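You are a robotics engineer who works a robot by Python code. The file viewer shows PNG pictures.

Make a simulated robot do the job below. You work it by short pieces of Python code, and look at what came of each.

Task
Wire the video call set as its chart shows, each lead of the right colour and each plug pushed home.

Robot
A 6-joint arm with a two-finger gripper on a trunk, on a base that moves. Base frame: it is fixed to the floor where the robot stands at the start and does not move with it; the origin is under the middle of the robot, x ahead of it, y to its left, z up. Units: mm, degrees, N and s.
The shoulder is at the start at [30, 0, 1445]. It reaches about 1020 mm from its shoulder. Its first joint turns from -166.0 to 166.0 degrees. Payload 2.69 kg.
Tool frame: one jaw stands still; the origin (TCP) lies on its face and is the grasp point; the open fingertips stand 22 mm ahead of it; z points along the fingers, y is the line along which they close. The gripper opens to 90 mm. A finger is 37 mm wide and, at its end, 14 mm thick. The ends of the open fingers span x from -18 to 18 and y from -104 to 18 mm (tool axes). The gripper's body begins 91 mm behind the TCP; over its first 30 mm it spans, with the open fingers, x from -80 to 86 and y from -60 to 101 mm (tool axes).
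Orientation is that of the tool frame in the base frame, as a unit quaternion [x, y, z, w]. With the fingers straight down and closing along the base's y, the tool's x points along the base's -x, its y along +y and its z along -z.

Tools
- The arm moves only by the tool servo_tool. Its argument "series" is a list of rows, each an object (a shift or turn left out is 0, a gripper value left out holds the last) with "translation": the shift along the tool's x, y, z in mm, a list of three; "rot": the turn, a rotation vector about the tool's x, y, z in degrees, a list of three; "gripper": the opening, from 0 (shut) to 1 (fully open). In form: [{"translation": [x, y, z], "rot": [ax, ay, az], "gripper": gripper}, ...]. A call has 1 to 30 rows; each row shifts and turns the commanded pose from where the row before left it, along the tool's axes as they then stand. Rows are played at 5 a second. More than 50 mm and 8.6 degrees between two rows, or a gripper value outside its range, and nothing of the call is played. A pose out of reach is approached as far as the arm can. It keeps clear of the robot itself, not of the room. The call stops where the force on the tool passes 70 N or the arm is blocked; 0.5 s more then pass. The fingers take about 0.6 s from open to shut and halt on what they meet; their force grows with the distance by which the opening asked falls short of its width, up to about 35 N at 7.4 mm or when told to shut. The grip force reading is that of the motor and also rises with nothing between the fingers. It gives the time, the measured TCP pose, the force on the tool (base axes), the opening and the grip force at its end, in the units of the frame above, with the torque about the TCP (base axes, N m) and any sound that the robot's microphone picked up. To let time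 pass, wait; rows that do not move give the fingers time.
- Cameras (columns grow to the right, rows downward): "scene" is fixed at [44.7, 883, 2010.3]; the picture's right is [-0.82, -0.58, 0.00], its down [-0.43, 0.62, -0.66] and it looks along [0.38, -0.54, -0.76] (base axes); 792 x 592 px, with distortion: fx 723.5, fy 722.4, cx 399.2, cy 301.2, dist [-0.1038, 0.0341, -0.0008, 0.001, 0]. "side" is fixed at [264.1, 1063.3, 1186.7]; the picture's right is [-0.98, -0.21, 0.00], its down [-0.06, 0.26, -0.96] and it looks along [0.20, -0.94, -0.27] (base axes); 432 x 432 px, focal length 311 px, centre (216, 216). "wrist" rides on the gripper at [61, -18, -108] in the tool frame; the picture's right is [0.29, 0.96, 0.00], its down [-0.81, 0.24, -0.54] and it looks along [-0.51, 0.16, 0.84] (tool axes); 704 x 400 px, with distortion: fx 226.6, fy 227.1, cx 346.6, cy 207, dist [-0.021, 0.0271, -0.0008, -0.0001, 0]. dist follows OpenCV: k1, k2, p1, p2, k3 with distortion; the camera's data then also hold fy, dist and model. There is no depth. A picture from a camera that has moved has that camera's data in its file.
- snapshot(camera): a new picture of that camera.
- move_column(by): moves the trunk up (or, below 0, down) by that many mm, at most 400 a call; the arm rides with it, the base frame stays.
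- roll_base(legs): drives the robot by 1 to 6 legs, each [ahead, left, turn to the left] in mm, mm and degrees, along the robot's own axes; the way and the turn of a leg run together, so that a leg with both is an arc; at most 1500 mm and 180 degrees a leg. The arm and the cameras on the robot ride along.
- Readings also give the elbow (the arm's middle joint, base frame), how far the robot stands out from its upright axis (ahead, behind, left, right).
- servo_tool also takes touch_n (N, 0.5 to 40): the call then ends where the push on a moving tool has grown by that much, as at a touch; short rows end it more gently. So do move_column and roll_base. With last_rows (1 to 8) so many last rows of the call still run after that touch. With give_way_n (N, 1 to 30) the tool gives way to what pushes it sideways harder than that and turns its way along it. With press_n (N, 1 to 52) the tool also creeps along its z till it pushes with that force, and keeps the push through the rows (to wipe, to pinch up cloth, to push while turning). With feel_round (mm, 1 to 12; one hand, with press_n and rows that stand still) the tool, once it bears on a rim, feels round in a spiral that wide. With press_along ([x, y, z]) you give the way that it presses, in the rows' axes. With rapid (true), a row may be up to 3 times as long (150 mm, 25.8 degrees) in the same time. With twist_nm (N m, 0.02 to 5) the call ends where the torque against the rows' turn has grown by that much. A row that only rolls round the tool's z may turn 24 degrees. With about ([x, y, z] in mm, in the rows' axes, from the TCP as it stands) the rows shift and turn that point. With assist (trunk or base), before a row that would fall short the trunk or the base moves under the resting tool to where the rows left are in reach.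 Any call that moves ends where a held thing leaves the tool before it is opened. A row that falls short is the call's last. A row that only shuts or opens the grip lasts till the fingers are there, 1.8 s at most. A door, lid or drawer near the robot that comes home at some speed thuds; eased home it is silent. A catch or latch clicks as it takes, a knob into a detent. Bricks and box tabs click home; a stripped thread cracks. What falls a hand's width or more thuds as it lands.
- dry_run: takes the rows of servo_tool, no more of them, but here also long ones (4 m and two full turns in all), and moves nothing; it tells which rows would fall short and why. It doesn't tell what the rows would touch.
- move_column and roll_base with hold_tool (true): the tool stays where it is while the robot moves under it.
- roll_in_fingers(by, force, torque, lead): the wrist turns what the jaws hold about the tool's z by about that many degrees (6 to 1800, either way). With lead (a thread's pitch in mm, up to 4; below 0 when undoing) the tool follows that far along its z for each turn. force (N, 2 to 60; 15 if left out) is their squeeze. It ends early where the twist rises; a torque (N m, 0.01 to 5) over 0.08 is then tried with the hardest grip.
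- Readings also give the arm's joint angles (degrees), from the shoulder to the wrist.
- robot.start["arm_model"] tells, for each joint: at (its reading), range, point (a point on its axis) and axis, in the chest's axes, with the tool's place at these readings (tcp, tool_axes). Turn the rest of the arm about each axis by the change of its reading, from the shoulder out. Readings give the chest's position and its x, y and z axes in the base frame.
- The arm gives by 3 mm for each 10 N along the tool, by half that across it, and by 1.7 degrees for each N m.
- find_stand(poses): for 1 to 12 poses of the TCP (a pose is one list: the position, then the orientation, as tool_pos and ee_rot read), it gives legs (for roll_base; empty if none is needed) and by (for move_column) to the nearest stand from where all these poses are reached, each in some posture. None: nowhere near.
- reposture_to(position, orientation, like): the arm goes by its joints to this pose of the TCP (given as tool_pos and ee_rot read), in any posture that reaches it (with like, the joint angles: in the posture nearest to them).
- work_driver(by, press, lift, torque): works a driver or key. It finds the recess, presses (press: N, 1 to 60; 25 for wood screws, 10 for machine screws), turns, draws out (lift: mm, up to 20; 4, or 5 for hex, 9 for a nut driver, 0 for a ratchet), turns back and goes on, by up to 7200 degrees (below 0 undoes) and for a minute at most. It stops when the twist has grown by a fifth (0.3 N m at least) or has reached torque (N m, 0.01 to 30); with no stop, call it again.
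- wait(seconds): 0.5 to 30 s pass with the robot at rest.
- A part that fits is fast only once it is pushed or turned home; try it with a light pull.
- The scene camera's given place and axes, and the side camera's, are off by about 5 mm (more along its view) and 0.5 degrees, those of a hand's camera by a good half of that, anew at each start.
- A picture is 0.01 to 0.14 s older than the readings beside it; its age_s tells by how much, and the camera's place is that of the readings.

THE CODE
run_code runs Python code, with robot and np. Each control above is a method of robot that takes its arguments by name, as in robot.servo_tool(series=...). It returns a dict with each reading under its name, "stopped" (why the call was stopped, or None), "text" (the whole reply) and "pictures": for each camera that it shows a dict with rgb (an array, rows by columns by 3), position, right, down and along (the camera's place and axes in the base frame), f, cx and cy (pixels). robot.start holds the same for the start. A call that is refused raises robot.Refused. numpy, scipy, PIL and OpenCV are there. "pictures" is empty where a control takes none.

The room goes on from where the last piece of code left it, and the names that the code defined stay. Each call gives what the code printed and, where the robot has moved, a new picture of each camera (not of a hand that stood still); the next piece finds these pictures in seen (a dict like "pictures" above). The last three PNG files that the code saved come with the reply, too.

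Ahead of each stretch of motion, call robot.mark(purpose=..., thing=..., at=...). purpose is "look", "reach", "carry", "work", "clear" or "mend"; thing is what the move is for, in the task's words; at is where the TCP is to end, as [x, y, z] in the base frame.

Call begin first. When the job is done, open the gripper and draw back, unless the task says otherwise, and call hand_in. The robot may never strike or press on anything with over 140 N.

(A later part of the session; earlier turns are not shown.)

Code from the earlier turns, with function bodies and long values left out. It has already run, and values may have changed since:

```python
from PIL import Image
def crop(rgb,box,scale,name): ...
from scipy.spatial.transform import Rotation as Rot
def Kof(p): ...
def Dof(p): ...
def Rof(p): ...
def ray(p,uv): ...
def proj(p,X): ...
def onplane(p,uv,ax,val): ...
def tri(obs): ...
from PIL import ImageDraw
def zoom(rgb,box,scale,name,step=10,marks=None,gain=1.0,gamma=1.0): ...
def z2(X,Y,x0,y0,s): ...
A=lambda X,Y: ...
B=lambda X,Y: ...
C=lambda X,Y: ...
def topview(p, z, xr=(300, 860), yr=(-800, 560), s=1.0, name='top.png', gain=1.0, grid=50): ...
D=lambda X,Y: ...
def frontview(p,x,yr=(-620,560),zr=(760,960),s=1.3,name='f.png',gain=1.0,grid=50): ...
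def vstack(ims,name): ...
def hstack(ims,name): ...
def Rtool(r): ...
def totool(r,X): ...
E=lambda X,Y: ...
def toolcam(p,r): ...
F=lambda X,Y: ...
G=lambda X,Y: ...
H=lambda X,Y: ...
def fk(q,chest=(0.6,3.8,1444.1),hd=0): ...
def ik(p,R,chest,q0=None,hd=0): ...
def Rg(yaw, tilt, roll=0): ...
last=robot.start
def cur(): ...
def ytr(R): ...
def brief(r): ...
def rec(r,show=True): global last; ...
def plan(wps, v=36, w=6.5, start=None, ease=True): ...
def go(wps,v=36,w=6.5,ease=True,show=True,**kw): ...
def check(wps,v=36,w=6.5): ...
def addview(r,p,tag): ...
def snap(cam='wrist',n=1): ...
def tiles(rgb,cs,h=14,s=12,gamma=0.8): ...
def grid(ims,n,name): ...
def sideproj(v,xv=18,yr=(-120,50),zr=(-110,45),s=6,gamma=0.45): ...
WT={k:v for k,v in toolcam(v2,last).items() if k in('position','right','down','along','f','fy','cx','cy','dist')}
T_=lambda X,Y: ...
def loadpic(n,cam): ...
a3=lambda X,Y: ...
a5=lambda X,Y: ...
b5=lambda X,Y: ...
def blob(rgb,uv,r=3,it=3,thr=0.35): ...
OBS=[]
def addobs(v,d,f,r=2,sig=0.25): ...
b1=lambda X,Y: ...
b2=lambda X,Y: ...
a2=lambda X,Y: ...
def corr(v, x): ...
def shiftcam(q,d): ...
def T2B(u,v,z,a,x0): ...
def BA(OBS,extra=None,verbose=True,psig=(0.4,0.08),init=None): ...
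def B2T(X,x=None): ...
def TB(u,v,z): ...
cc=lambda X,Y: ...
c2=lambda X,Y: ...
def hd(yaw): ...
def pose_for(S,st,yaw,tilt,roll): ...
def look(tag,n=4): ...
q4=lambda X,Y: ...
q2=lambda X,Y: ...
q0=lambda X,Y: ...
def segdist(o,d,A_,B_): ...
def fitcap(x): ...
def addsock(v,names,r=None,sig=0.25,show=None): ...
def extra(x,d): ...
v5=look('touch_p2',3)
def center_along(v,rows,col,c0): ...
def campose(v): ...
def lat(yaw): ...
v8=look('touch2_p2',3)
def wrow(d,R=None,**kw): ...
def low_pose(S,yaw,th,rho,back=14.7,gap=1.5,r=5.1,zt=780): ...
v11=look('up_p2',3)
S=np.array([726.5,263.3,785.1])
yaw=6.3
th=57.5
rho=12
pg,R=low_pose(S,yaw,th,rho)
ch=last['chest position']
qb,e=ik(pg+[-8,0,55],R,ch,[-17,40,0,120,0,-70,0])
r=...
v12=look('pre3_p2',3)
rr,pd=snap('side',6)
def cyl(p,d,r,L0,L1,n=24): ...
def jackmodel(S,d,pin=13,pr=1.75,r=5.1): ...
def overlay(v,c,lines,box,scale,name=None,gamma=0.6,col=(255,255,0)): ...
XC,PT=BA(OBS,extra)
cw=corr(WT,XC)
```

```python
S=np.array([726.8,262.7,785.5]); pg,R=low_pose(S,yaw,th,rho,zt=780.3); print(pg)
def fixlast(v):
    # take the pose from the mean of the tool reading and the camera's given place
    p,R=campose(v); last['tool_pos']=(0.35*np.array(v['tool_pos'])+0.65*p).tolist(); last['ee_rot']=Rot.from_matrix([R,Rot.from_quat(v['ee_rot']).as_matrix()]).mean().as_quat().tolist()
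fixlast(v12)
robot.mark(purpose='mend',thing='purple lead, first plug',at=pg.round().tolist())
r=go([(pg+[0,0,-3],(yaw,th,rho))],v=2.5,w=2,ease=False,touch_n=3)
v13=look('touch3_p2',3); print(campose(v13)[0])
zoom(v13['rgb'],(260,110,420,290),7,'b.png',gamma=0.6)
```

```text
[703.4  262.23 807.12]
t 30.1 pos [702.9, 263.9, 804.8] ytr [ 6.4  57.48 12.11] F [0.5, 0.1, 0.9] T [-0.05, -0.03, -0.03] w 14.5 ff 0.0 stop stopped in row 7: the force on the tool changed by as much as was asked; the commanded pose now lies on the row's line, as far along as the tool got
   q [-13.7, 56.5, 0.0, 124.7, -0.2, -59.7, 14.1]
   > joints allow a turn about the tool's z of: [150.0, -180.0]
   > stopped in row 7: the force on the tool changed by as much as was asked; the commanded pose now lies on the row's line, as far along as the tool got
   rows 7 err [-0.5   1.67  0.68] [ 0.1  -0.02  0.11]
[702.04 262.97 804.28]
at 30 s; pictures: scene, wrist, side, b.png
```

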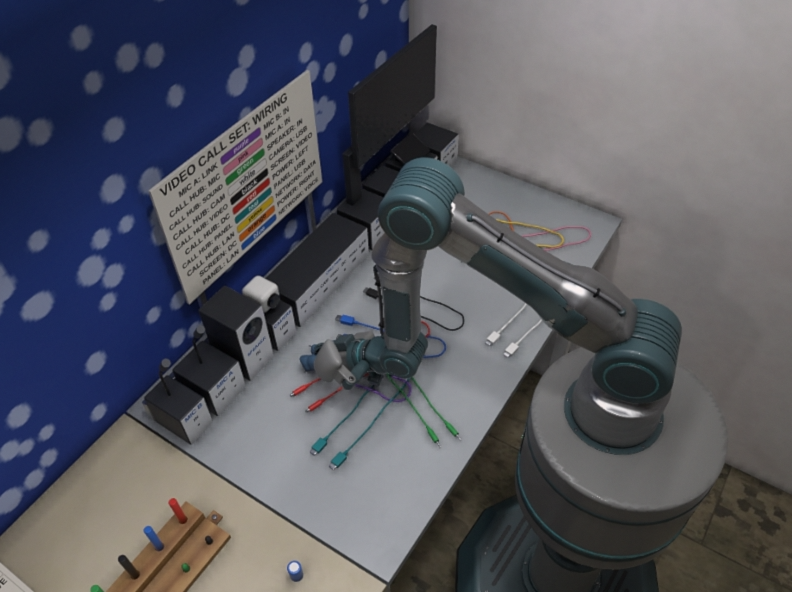

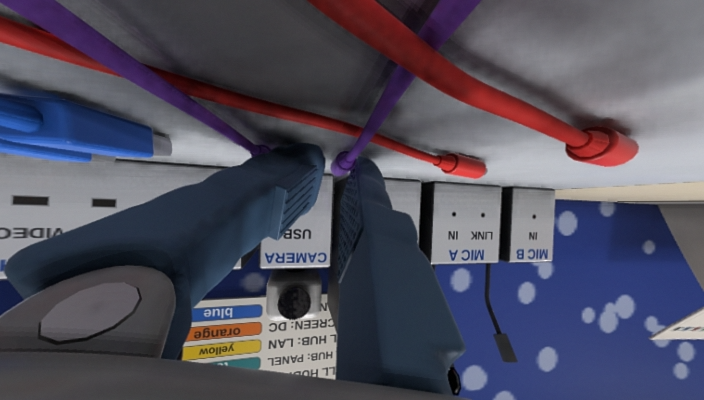

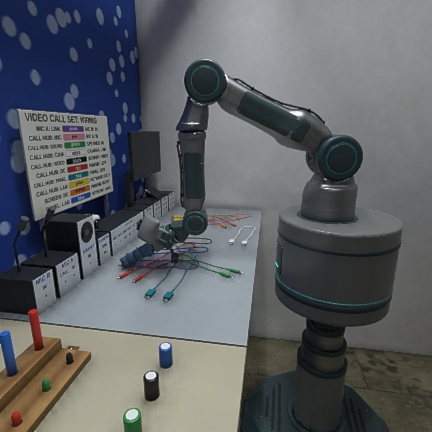

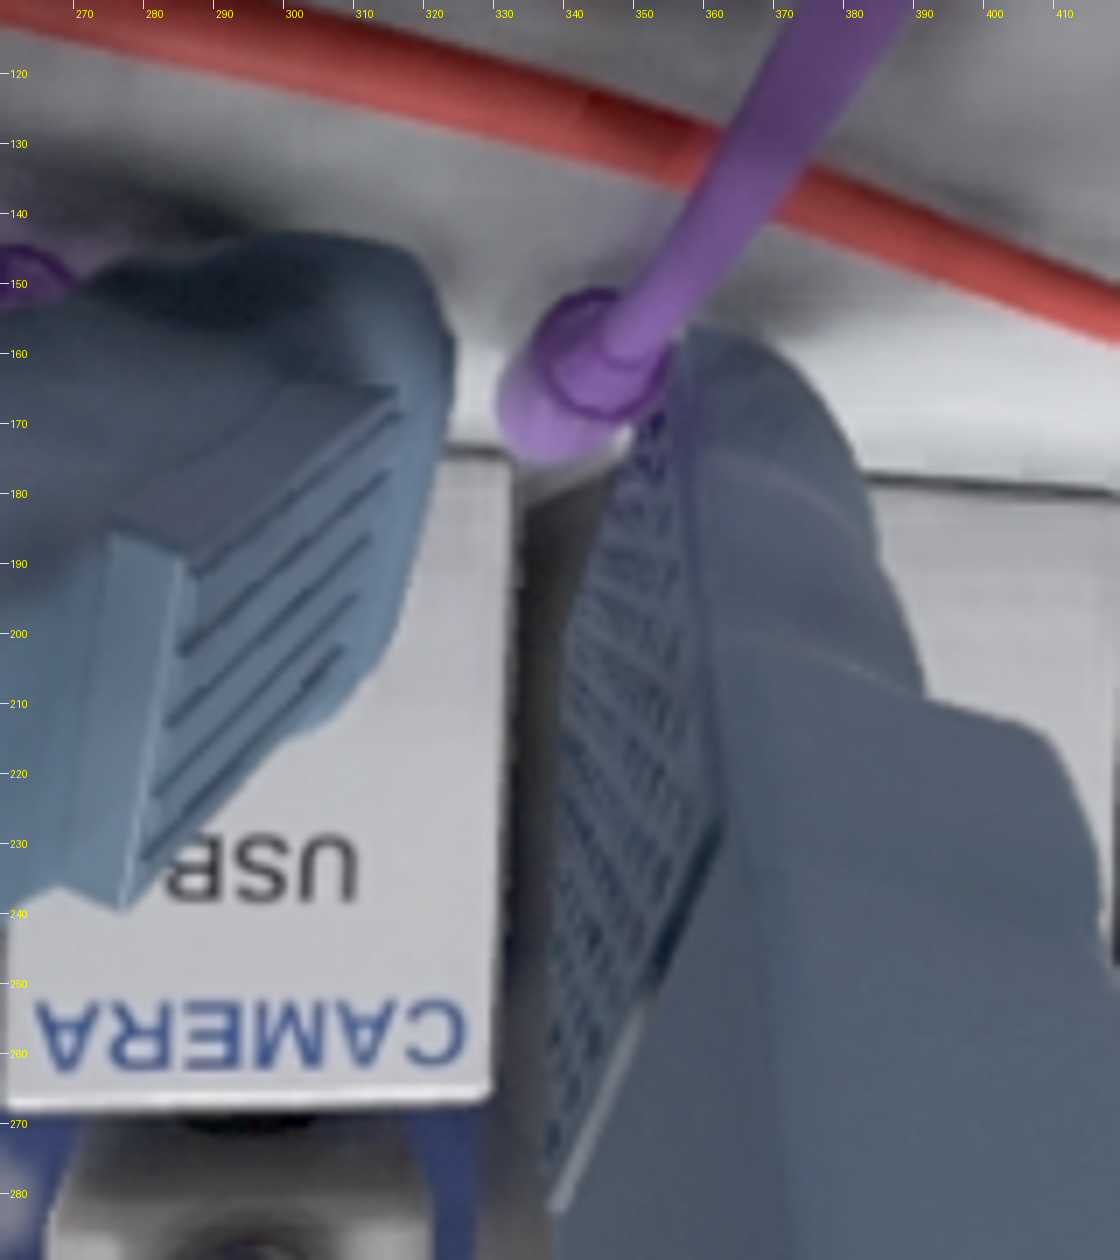

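```python
r=rec(robot.servo_tool(series=[wrow([0,0,-0.8]),{'gripper':0},{}]))
v14=look('grip3_p2',3); print(campose(v14)[0])
zoom(v14['rgb'],(260,110,420,290),7,'b.png',gamma=0.6)
```

```text
t 31.1 pos [702.9, 262.5, 803.7] ytr [ 6.4  57.48 12.11] F [0.6, 0.8, 1.0] T [-0.01, -0.02, 0.01] w 7.8 ff 35.2 stop None
   q [-13.7, 56.7, 0.0, 124.6, -0.2, -59.8, 14.1]
   > mean force: [-0.15, -0.33, 1.78]
   > joints allow a turn about the tool's z of: [150.0, -180.0]
[702.2  261.54 803.77]
at 31 s; pictures: scene, wrist, side, b.png
```

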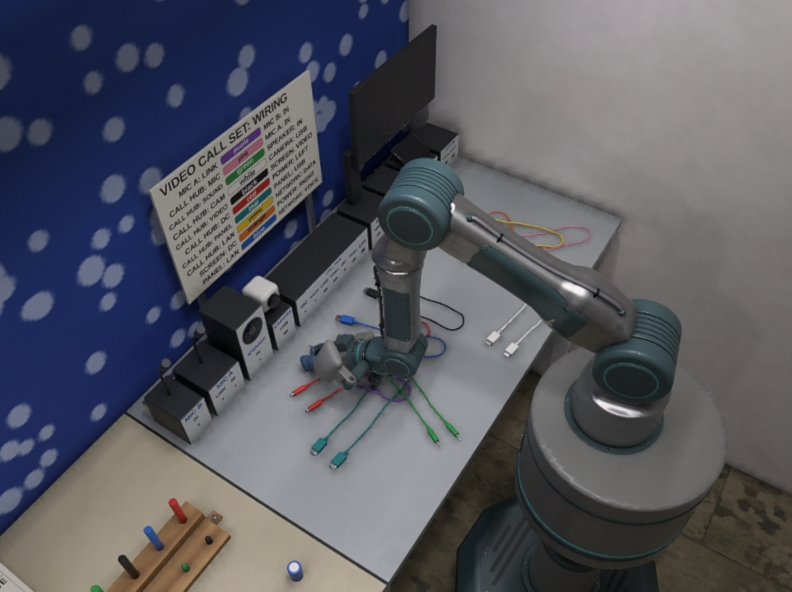

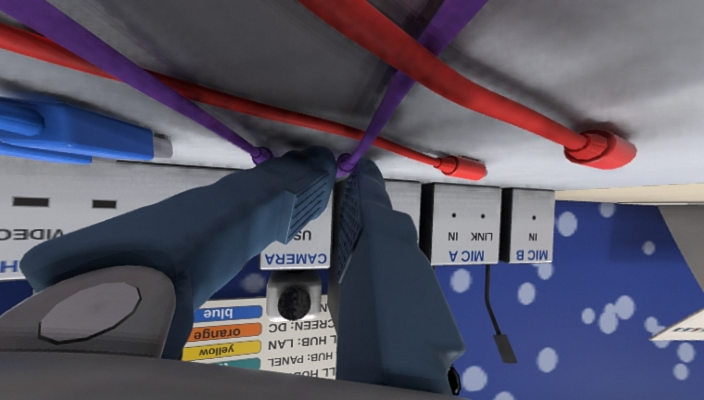

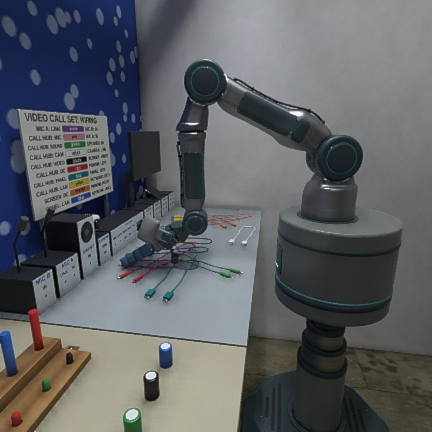

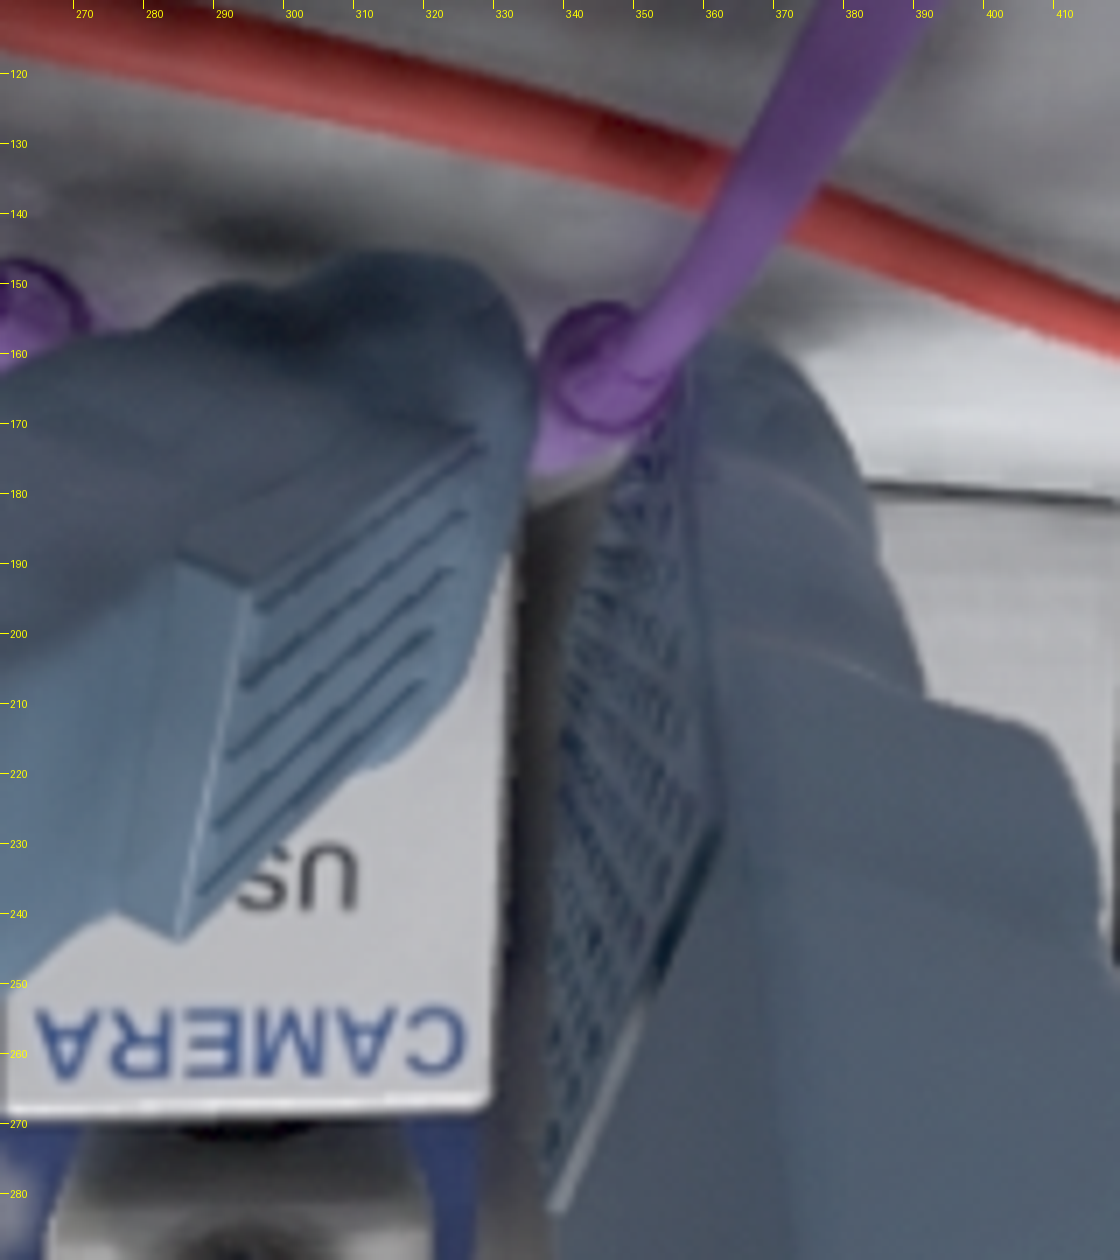

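```python
fixlast(v14)
def inhand(v,Sb,d):
    p,R=campose(v); return R.T@(np.array(Sb)-p), R.T@d
print(inhand(v14,S,hd(yaw)))
robot.mark(purpose='carry',thing='purple lead, out of the tangle',at=[670,255,900])
p,R=cur()
r=go([(p+[-2,0,20],None),([670,255,900],(5,58,8))],v=25)
v15=look('lift3_p2',3)
zoom(v15['rgb'],(260,110,420,290),7,'b.png',gamma=0.6)
rr,pd=snap('side',6); zoom(pd['rgb'],(100,170,260,310),8,'c.png',gamma=0.7)
```

```text
(array([ 1.58, -5.33, 30.15]), array([-0.54, -0.  ,  0.84]))
t 32.9 pos [671.4, 257.1, 898.6] ytr [ 5.3  58.38  7.83] F [0.7, -0.7, -0.6] T [0.01, -0.01, -0.01] w 8.0 ff 34.8 stop None
   q [-16.1, 41.1, 0.0, 135.4, 6.5, -55.4, 8.7]
   > joints allow a turn about the tool's z of: [160.0, -180.0]
   rows 7 err [ 1.4  2.1 -1.4] [ 0.3   0.38 -0.17]
at 33 s; pictures: scene, wrist, side, b.png, c.png
```

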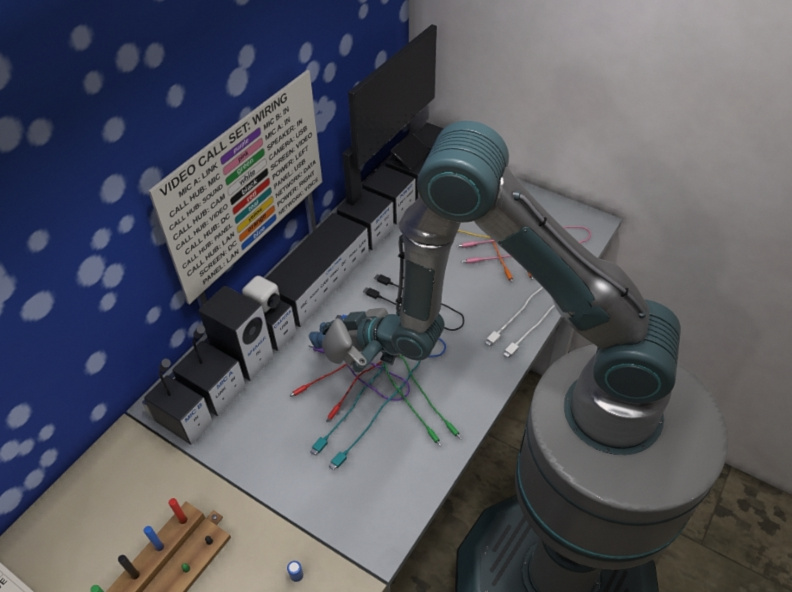

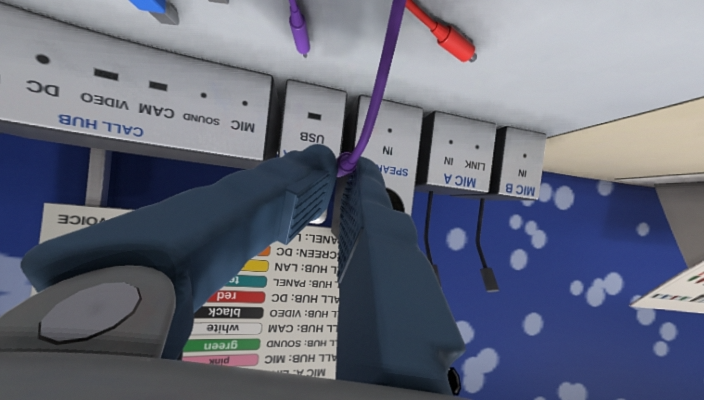

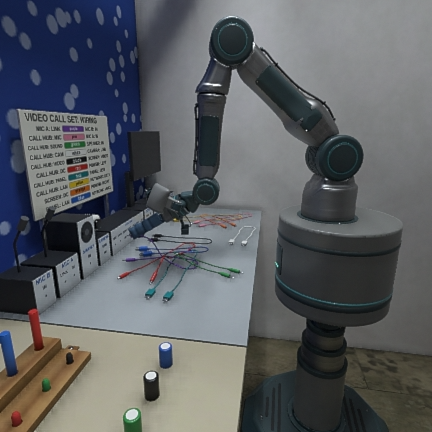

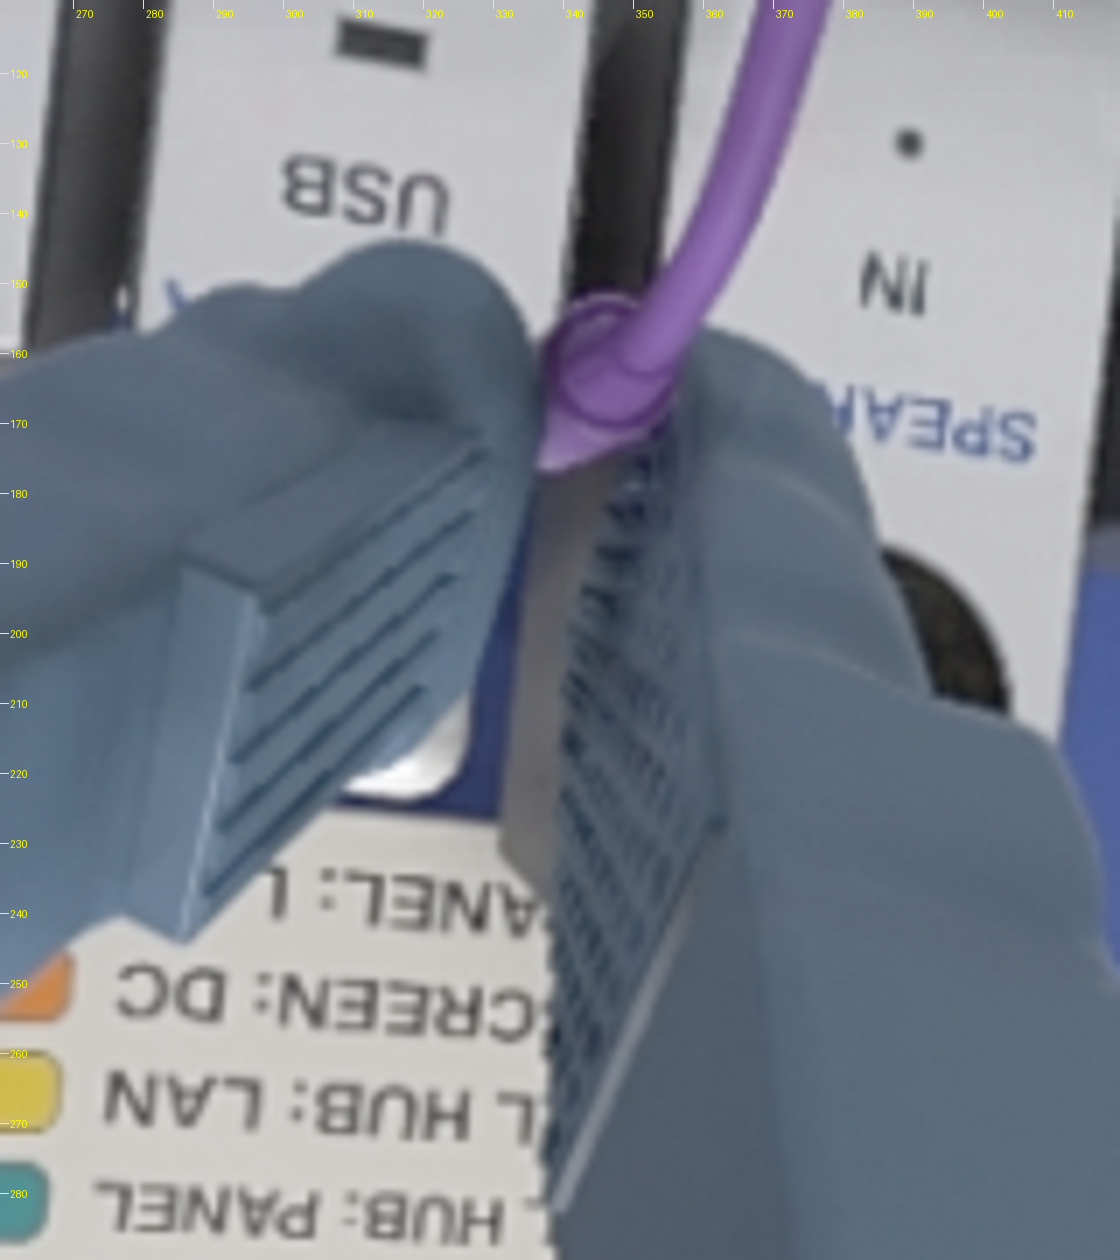

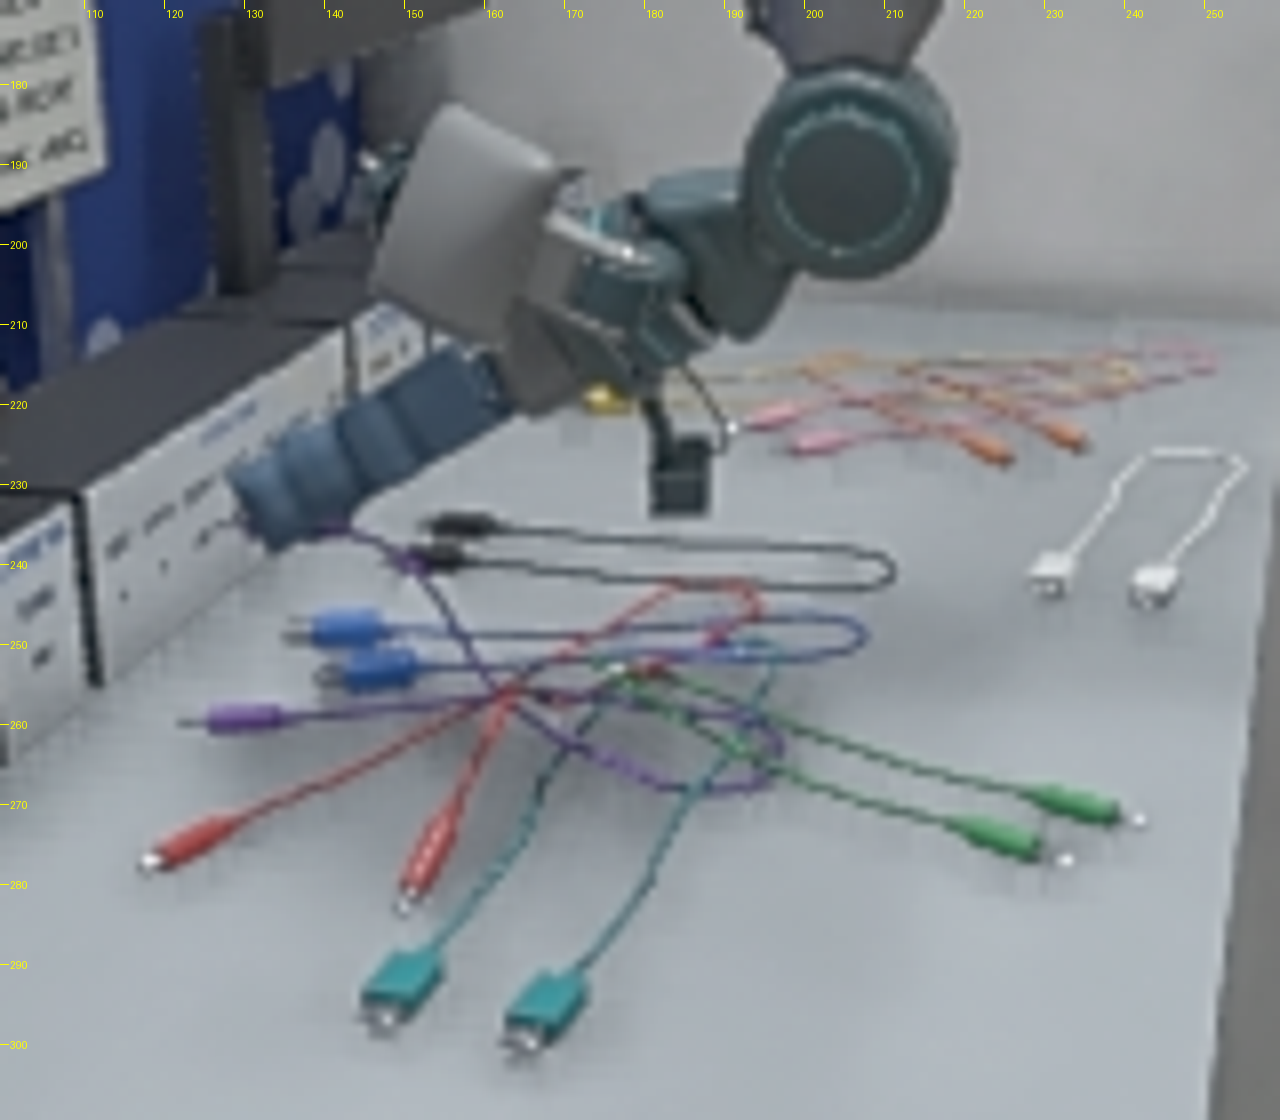

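```python
addsock(v15,['hDC','hVID','hCAM','hSND','hMIC','cam','spk','micA','link','micB']); addsock(v13,['hVID','hCAM','micA','link','micB'])
fixlast(v15)
wps=[([652,245,1010],(8,66,5)),([640,235,1120],(10,76,2))]
check(wps,v=30)
robot.mark(purpose='carry',thing='purple lead, out of the tangle',at=[640,235,1120])
r=go(wps,v=30)
def both(box_s=(270,250,500,490),box_d=(80,100,280,320),ss=5,sd_=5.5,n=4):
    rr,ps=snap('scene',n); zoom(ps['rgb'],box_s,ss,'b.png',gamma=0.8,step=20)
    rr,pd=snap('side',n); zoom(pd['rgb'],box_d,sd_,'c.png',gamma=0.8,step=20); return ps,pd
ps,pd=both()
```

```text
hDC [43.95 60.74] [-1.42 -1.98]
hVID [105.95  75.68] [-0.13 -1.49]
hCAM [157.97  87.06] [-0.28 -1.51]
hSND [203.6   96.28] [-0.31 -1.45]
hMIC [244.32 104.09] [ 0.22 -1.33]
cam [313.91 117.09] [ 0.15 -1.3 ]
spk [389.18 131.18] [ 0.26 -1.18]
micA [450.53 142.77] [-0.07 -1.24]
link [476.71 147.68] [ 0.1  -1.16]
micB [524.15 156.35] [ 0.18 -1.07]
hVID [ 29.63 201.94] [ 0.33 -1.78]
hCAM [103.15 204.19] [ 0.42 -1.68]
micA [452.14 215.24] [ 1.43 -1.49]
link [480.75 216.11] [ 1.73 -1.45]
micB [531.73 217.67] [ 2.04 -1.43]
0 [668.22 254.93 911.52   5.59  59.1    7.55] [-16.76  39.83   0.   136.12   6.97 -55.38   8.2 ] 0.0
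1 [663.43 252.25 937.21   6.28  60.73   6.89] [-16.59  36.15   0.   138.19   6.87 -55.33   7.12] 0.0
2 [659.   249.62 962.96   6.93  62.49   6.23] [-16.43  32.45   0.   140.04   6.77 -55.2    6.02] 0.0
3 [654.97 247.06 988.79   7.54  64.37   5.56] [-16.24  28.74   0.   141.66   6.66 -54.96   4.93] 0.0
4 [ 651.38  244.55 1014.68    8.1    66.37    4.88] [-16.04  25.05   0.   143.02   6.53 -54.6    3.85] 0.0
5 [ 648.11  242.1  1040.63    8.62   68.52    4.18] [-15.81  21.42   0.   144.17   6.36 -54.24   2.79] 0.0
6 [ 645.1   239.71 1066.61    9.11   70.83    3.48] [-15.55  17.88   0.   145.09   6.12 -53.92   1.78] 0.0
7 [ 642.42  237.38 1092.63    9.57   73.28    2.76] [-15.26  14.46   0.   145.8    5.79 -53.64   0.84] 0.0
8 [ 640.65  235.67 1112.18    9.88   75.21    2.22] [-15.02  11.99   0.   146.17   5.48 -53.47   0.19] 0.0
9 [ 640.  235. 1120.   10.   76.    2.] [-14.91  11.03   0.   146.28   5.34 -53.4   -0.06] 0.0
t 35.4 pos [642.0, 235.9, 1121.8] ytr [ 9.65 75.81  1.94] F [0.3, -0.3, 0.2] T [0.0, 0.02, 0.01] w 8.0 ff 35.2 stop None
   q [-14.2, 10.6, 0.0, 145.9, 5.1, -52.7, 0.0]
   > joints allow a turn about the tool's z of: [170.0, -170.0]
   rows 10 err [2.  0.9 1.8] [-0.35 -0.19 -0.06]
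at 37 s; pictures: scene, wrist, side, b.png, c.png
```

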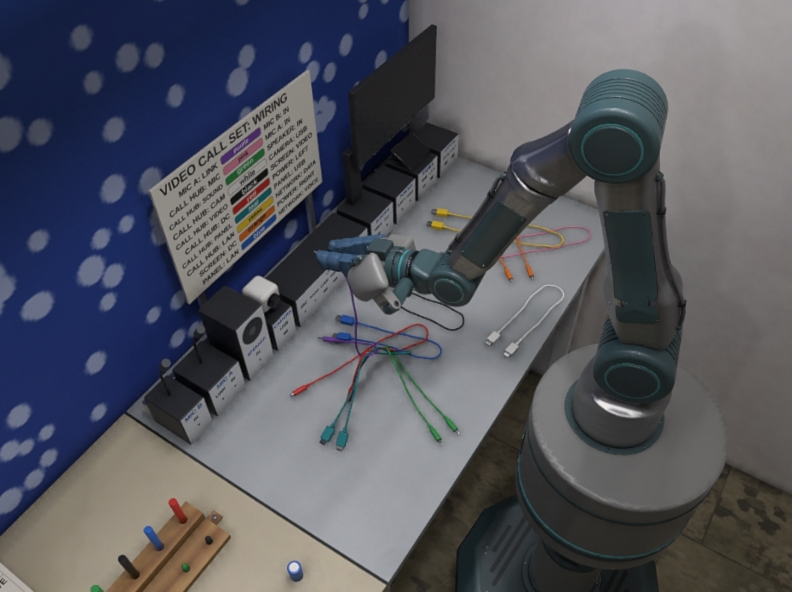

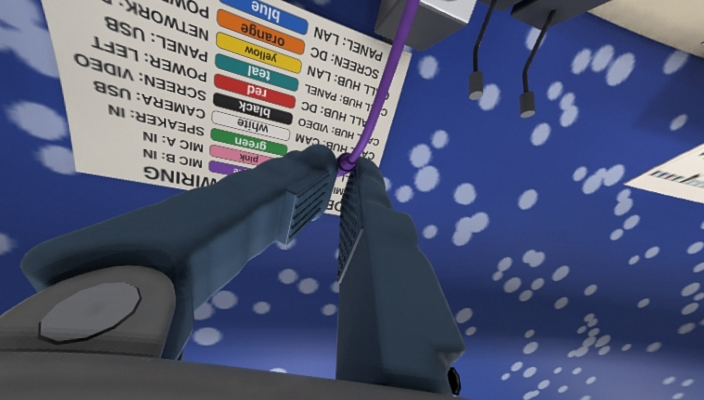

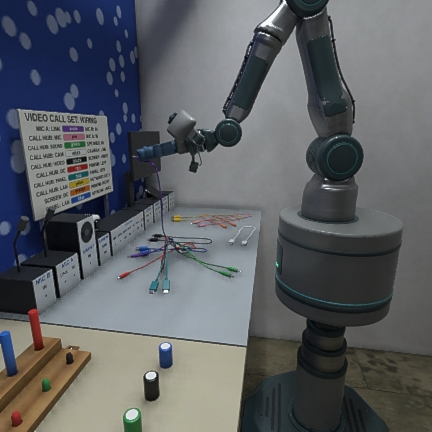

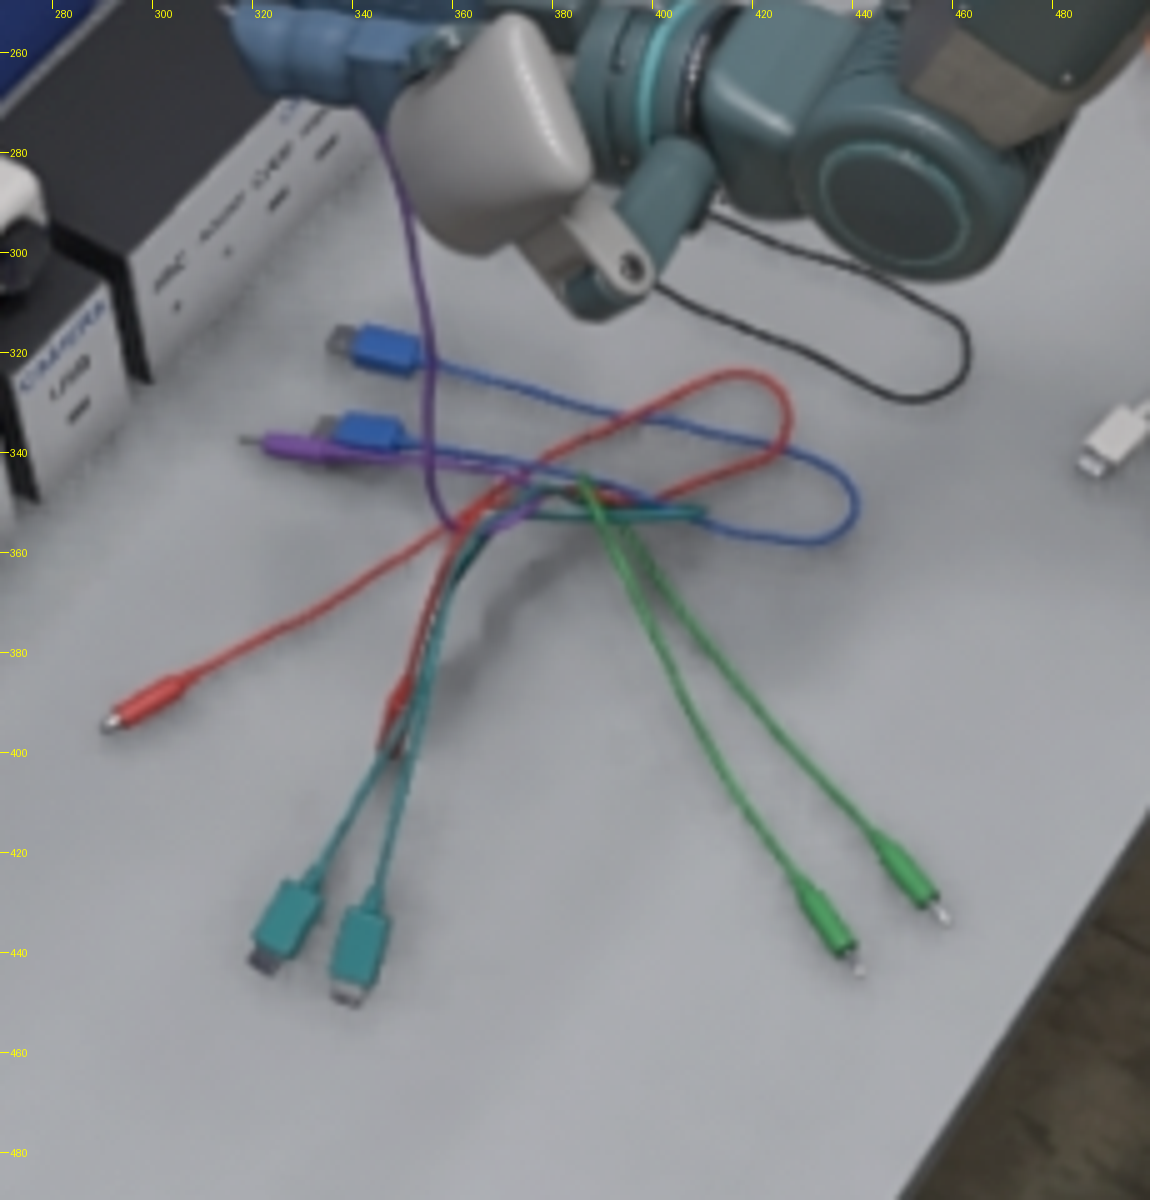

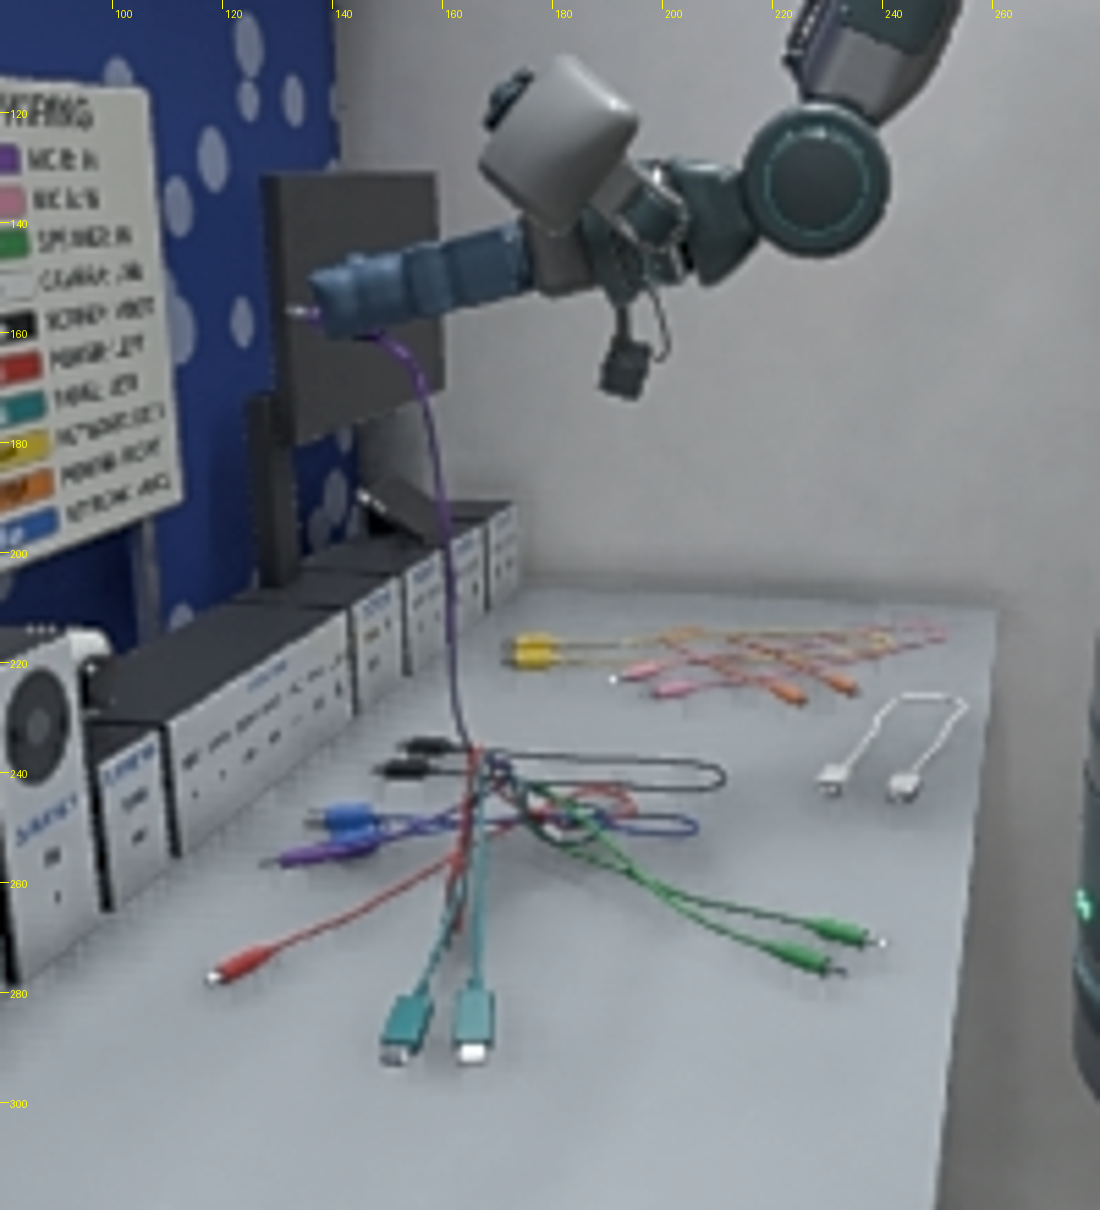

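```python
ps,pd=both((335,320,415,400),(145,220,205,275),14,19,n=10)
for n,(a,b) in {'hook':((361,354.5),(165.5,235.5)),'P1':((328,338.5),(136,255)),'red2':((348,392),(163,263))}.items():
    print(n,*tri([(corr(dict(ps,tag='scene'),XC),np.array(a)),(corr(dict(pd,tag='side'),XC),np.array(b))]))
```

```text
hook [591.46 234.34 881.95] [array([0.3, 0.2]), array([-0.2, -0.1])]
P1 [717.57 187.9  790.02] [array([1.4, 0.6]), array([-1. , -0.2])]
red2 [584.92 286.18 817.71] [array([1.7, 0.8]), array([-1.2, -0.4])]
at 38 s; pictures: b.png, c.png
```

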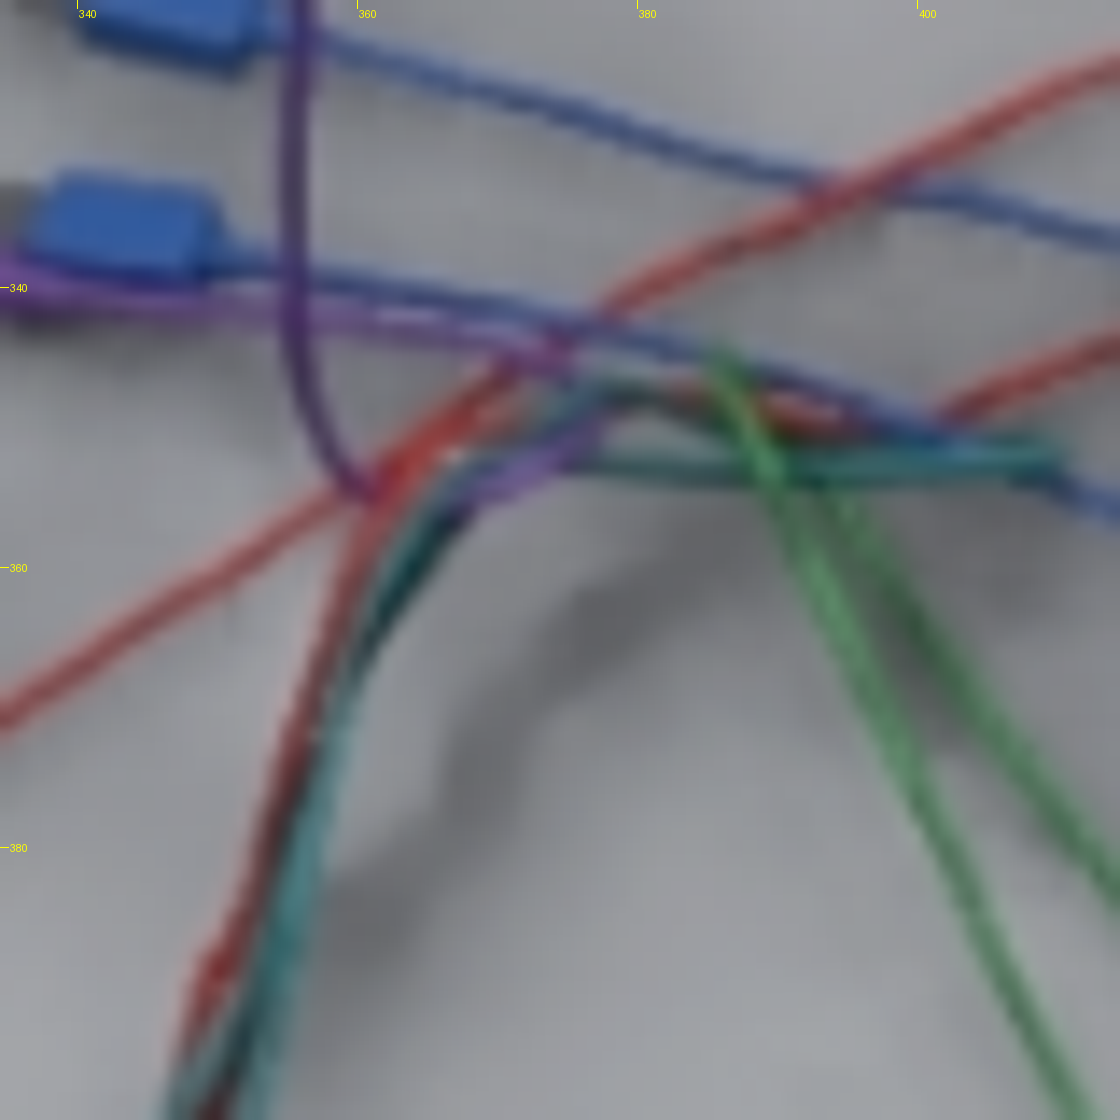

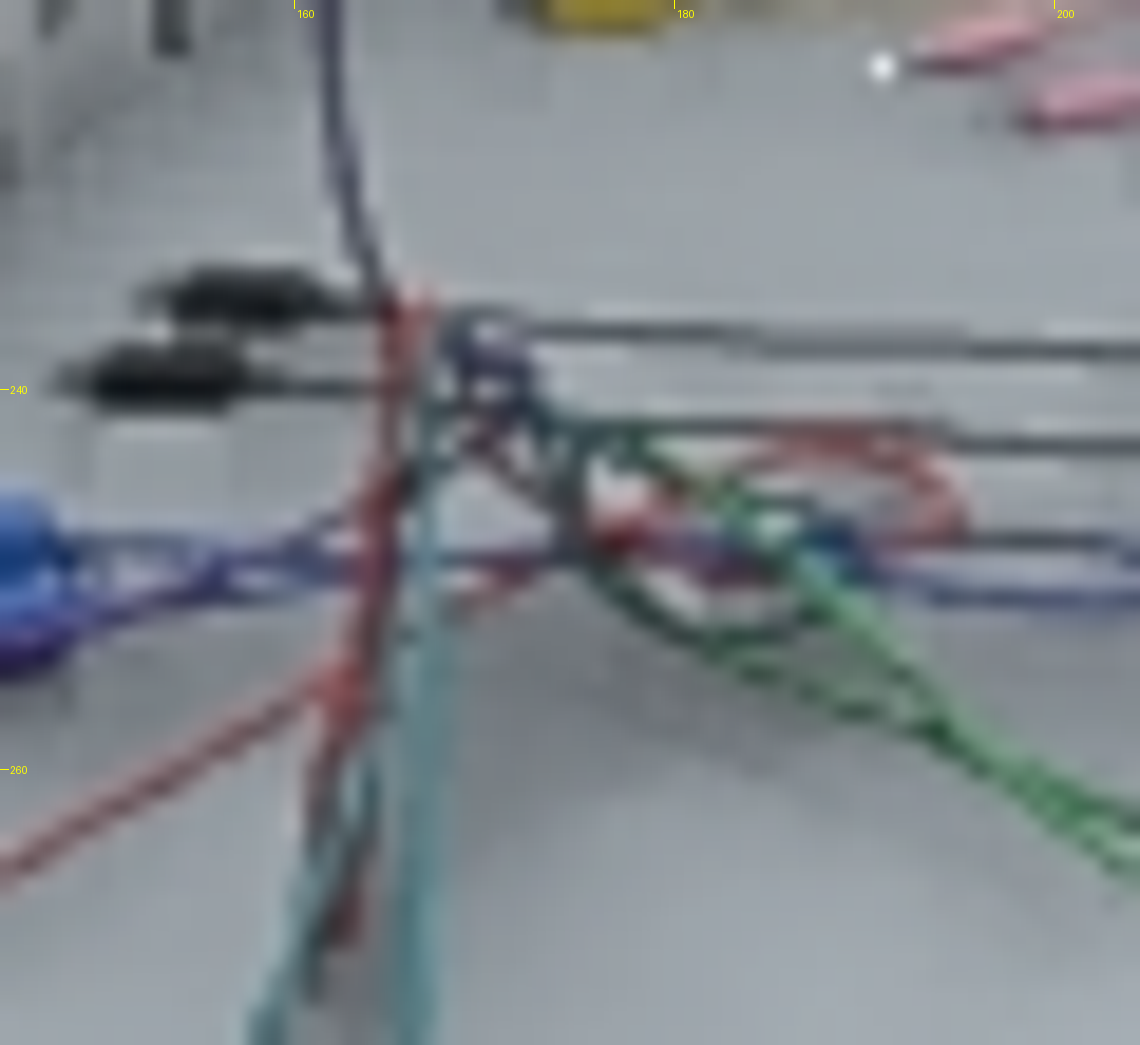

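```python
XC,PT=BA(OBS,extra); cw=corr(WT,XC); print(cw['position'])
v16=look('high_p2',4)
St=np.array([1.58,-5.1,30.15]); at=np.array([-np.cos(np.radians(57.5)),0,np.sin(np.radians(57.5))])
hstack([overlay(v,cw,jackmodel(St,at),(325,142,367,184),11) for v in (v14,v15,v16)],'a.png')
```

```text
wrist [-0.85  1.64  1.43  0.1   0.03 -0.03] [0.39 0.33 0.52 0.08 0.07 0.05]
scene [ 4.9  -2.23 -0.33  0.01 -0.2   0.27]
side [ 1.43  0.92  4.11 -0.08  0.16 -0.2 ]
yaw,x0,z [  2.48 804.11 814.2 ] [0.08 0.62 0.45]
v [ 512.63  441.27  404.37  325.73  240.85  171.97  135.17   98.02   61.     24.38  -12.71  -49.5  -114.9  -151.86 -219.58 -256.61 -324.97 -361.6  -435.01
 -471.56] [-71.36 -36.9  -78.64 -84.88 -68.88 -36.8  -37.15 -37.02 -36.63 -37.09 -36.79 -65.4  -36.96 -67.72 -37.03 -68.36 -36.63 -73.41 -36.56] [0.67 0.57 0.55 0.53 0.5  0.57 0.58 0.63 0.71 0.77 0.84 0.91 1.   1.05 1.17 1.24 1.67 1.75 2.   2.06]
scene 36 rms 0.2 [('red2', array([-0.4,  0.8]))]
start 15 rms 0.18 []
over 21 rms 0.23 [('teal1', array([-1. , -0.1])), ('teal2', array([-0.8, -0.1]))]
low 8 rms 0.33 [('red2', array([-1.1,  0.1]))]
side 24 rms 0.2 []
pre_p2 2 rms 0.12 []
pre3_p2 6 rms 0.06 []
up_p2 3 rms 0.06 []
touch_p2 3 rms 0.11 []
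touch2_p2 1 rms 0.04 []
lift3_p2 10 rms 0.07 []
touch3_p2 5 rms 0.04 []
start [ 0.07  0.07 -0.03  0.01 -0.    0.11]
over [ 0.03  0.    0.06 -0.05 -0.04 -0.02]
low [-0.22  0.17 -0.01  0.02  0.08 -0.05]
pre_p2 [-0.2  -0.39 -0.01  0.05  0.02 -0.02]
pre3_p2 [-0.14  0.07 -0.8  -0.03  0.07  0.06]
up_p2 [ 0.16  0.01 -0.18  0.02  0.01 -0.01]
touch_p2 [ 0.03  0.39  0.23 -0.06 -0.03  0.1 ]
touch2_p2 [ 0.01 -0.18 -0.14 -0.01  0.01 -0.02]
lift3_p2 [-0.11  0.07  0.17  0.02 -0.02  0.03]
touch3_p2 [ 0.75 -0.19  0.4   0.03 -0.04 -0.09]
[  58.9   -18.69 -106.87]
at 38 s; pictures: a.png
```

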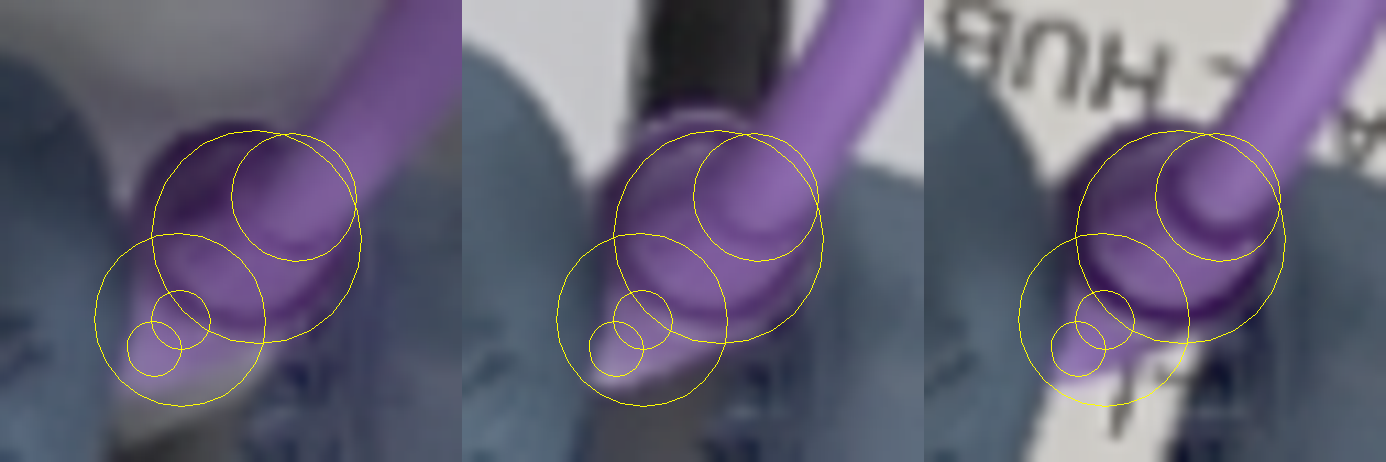

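```python
def U(): return hd(XC[18])
def V(): return lat(XC[18])
Z=np.array([0,0,1.])
def align(R,a,d):
    x=R@a; x=x/np.linalg.norm(x); ax=np.cross(x,d); n=np.linalg.norm(ax)
    return R if n<1e-9 else Rot.from_rotvec(ax/n*np.arctan2(n,x@d)).as_matrix()@R
def ins_pose(sock,St,at,pin,du,rho,dv=0,dz=0):
    # pose that puts the plug's tip du beyond the face
    th=np.degrees(np.arctan2(at[2],-at[0])); R=align(Rg(XC[18],th,rho),at,U())
    tip=PT[sock]+du*U()+dv*V()+dz*Z
    return tip-R@(St+pin*at),ytr(R)
St=np.array([1.9,-6.5,30.3]); at=np.array([-0.537,-0.025,0.843]); at/=np.linalg.norm(at)
p1,o1=ins_pose('micB',St,at,13,-12,8); print(p1,o1)
fixlast(v16)
wps=[([640,280,1010],(12,68,3)),([672,400,905],(9,60,6)),(p1-22*U()+8*Z-10*V(),o1),(p1,o1)]
check(wps,v=34)
robot.mark(purpose='carry',thing='purple plug to MIC B: IN',at=p1.round().tolist())
r=go(wps,v=34)
v17=look('pre_micB',6); print(campose(v17)[0])
zoom(v17['rgb'],(320,135,380,195),18,'a.png',gamma=0.7)
ps,pd=both((180,300,480,490),(20,180,260,330),4,5)
```

```text
[732.16 513.33 832.72] [ 3.92 57.7   8.  ]
0 [ 641.1   238.87 1105.55   10.19   74.77    2.04] [-15.33  12.7    0.   146.01   5.5  -53.57   0.04] 0.0
1 [ 640.38  248.45 1074.69   11.06   72.62    2.26] [-16.31  17.     0.   145.85   5.25 -55.54   0.74] 0.0
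2 [ 640.07  260.87 1044.85   11.69   70.52    2.55] [-17.89  21.34   0.   145.13   5.96 -57.07   1.22] 0.0
3 [ 640.    276.08 1016.35   11.99   68.47    2.91] [-20.07  25.54   0.   143.9    7.61 -58.02   1.63] 0.0
4 [641.42 294.91 990.19  11.88  66.46   3.37] [-22.86  29.45   0.   141.9   10.3  -57.98   1.99] 0.0
5 [646.38 317.42 967.56  11.44  64.58   3.95] [-25.9   32.94   0.   138.86  13.63 -56.65   2.24] 0.0
6 [653.37 341.73 947.45  10.81  62.89   4.58] [-28.83  36.15   0.   135.18  17.16 -54.65   2.28] 0.0
7 [661.35 366.88 928.77  10.07  61.43   5.22] [-31.53  39.26   0.   131.07  20.75 -52.45   2.05] 0.0
8 [669.57 392.31 910.58   9.25  60.28   5.83] [-34.    42.44   0.   126.68  24.36 -50.41   1.56] 0.0
9 [677.12 418.07 892.58   8.21  59.43   6.41] [-36.43  45.71   0.   122.08  28.38 -48.69   0.74] 0.0
10 [684.21 444.83 875.89   6.68  58.69   7.04] [-38.93  48.91   0.   117.07  33.43 -46.87  -0.74] 0.0
11 [692.84 471.61 859.98   5.09  58.09   7.61] [-41.09  52.18   0.   111.53  38.72 -45.    -2.94] 0.0
12 [705.9  496.74 844.54   3.99  57.73   7.97] [-42.47  55.66   0.   105.39  43.22 -43.11  -5.79] 0.0
13 [723.47 509.89 835.32   3.92  57.7    8.  ] [-42.25  58.18   0.   100.55  44.81 -41.38  -8.1 ] 0.0
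14 [732.16 513.33 832.72   3.92  57.7    8.  ] [-41.91  59.08   0.    98.62  45.22 -40.56  -9.07] 0.0
t 41.8 pos [728.3, 511.8, 833.3] ytr [ 4.44 57.66  8.05] F [-0.3, -0.1, 0.0] T [0.0, -0.02, 0.0] w 8.0 ff 35.1 stop None
   q [-41.4, 58.2, 0.0, 100.4, 43.1, -41.2, -7.4]
   > joints allow a turn about the tool's z of: [180.0, -160.0]
   rows 15 err [-3.86 -1.53  0.58] [ 0.51 -0.04  0.05]
[729.02 512.25 833.06]
at 42 s; pictures: scene, wrist, side, a.png, b.png, c.png
```

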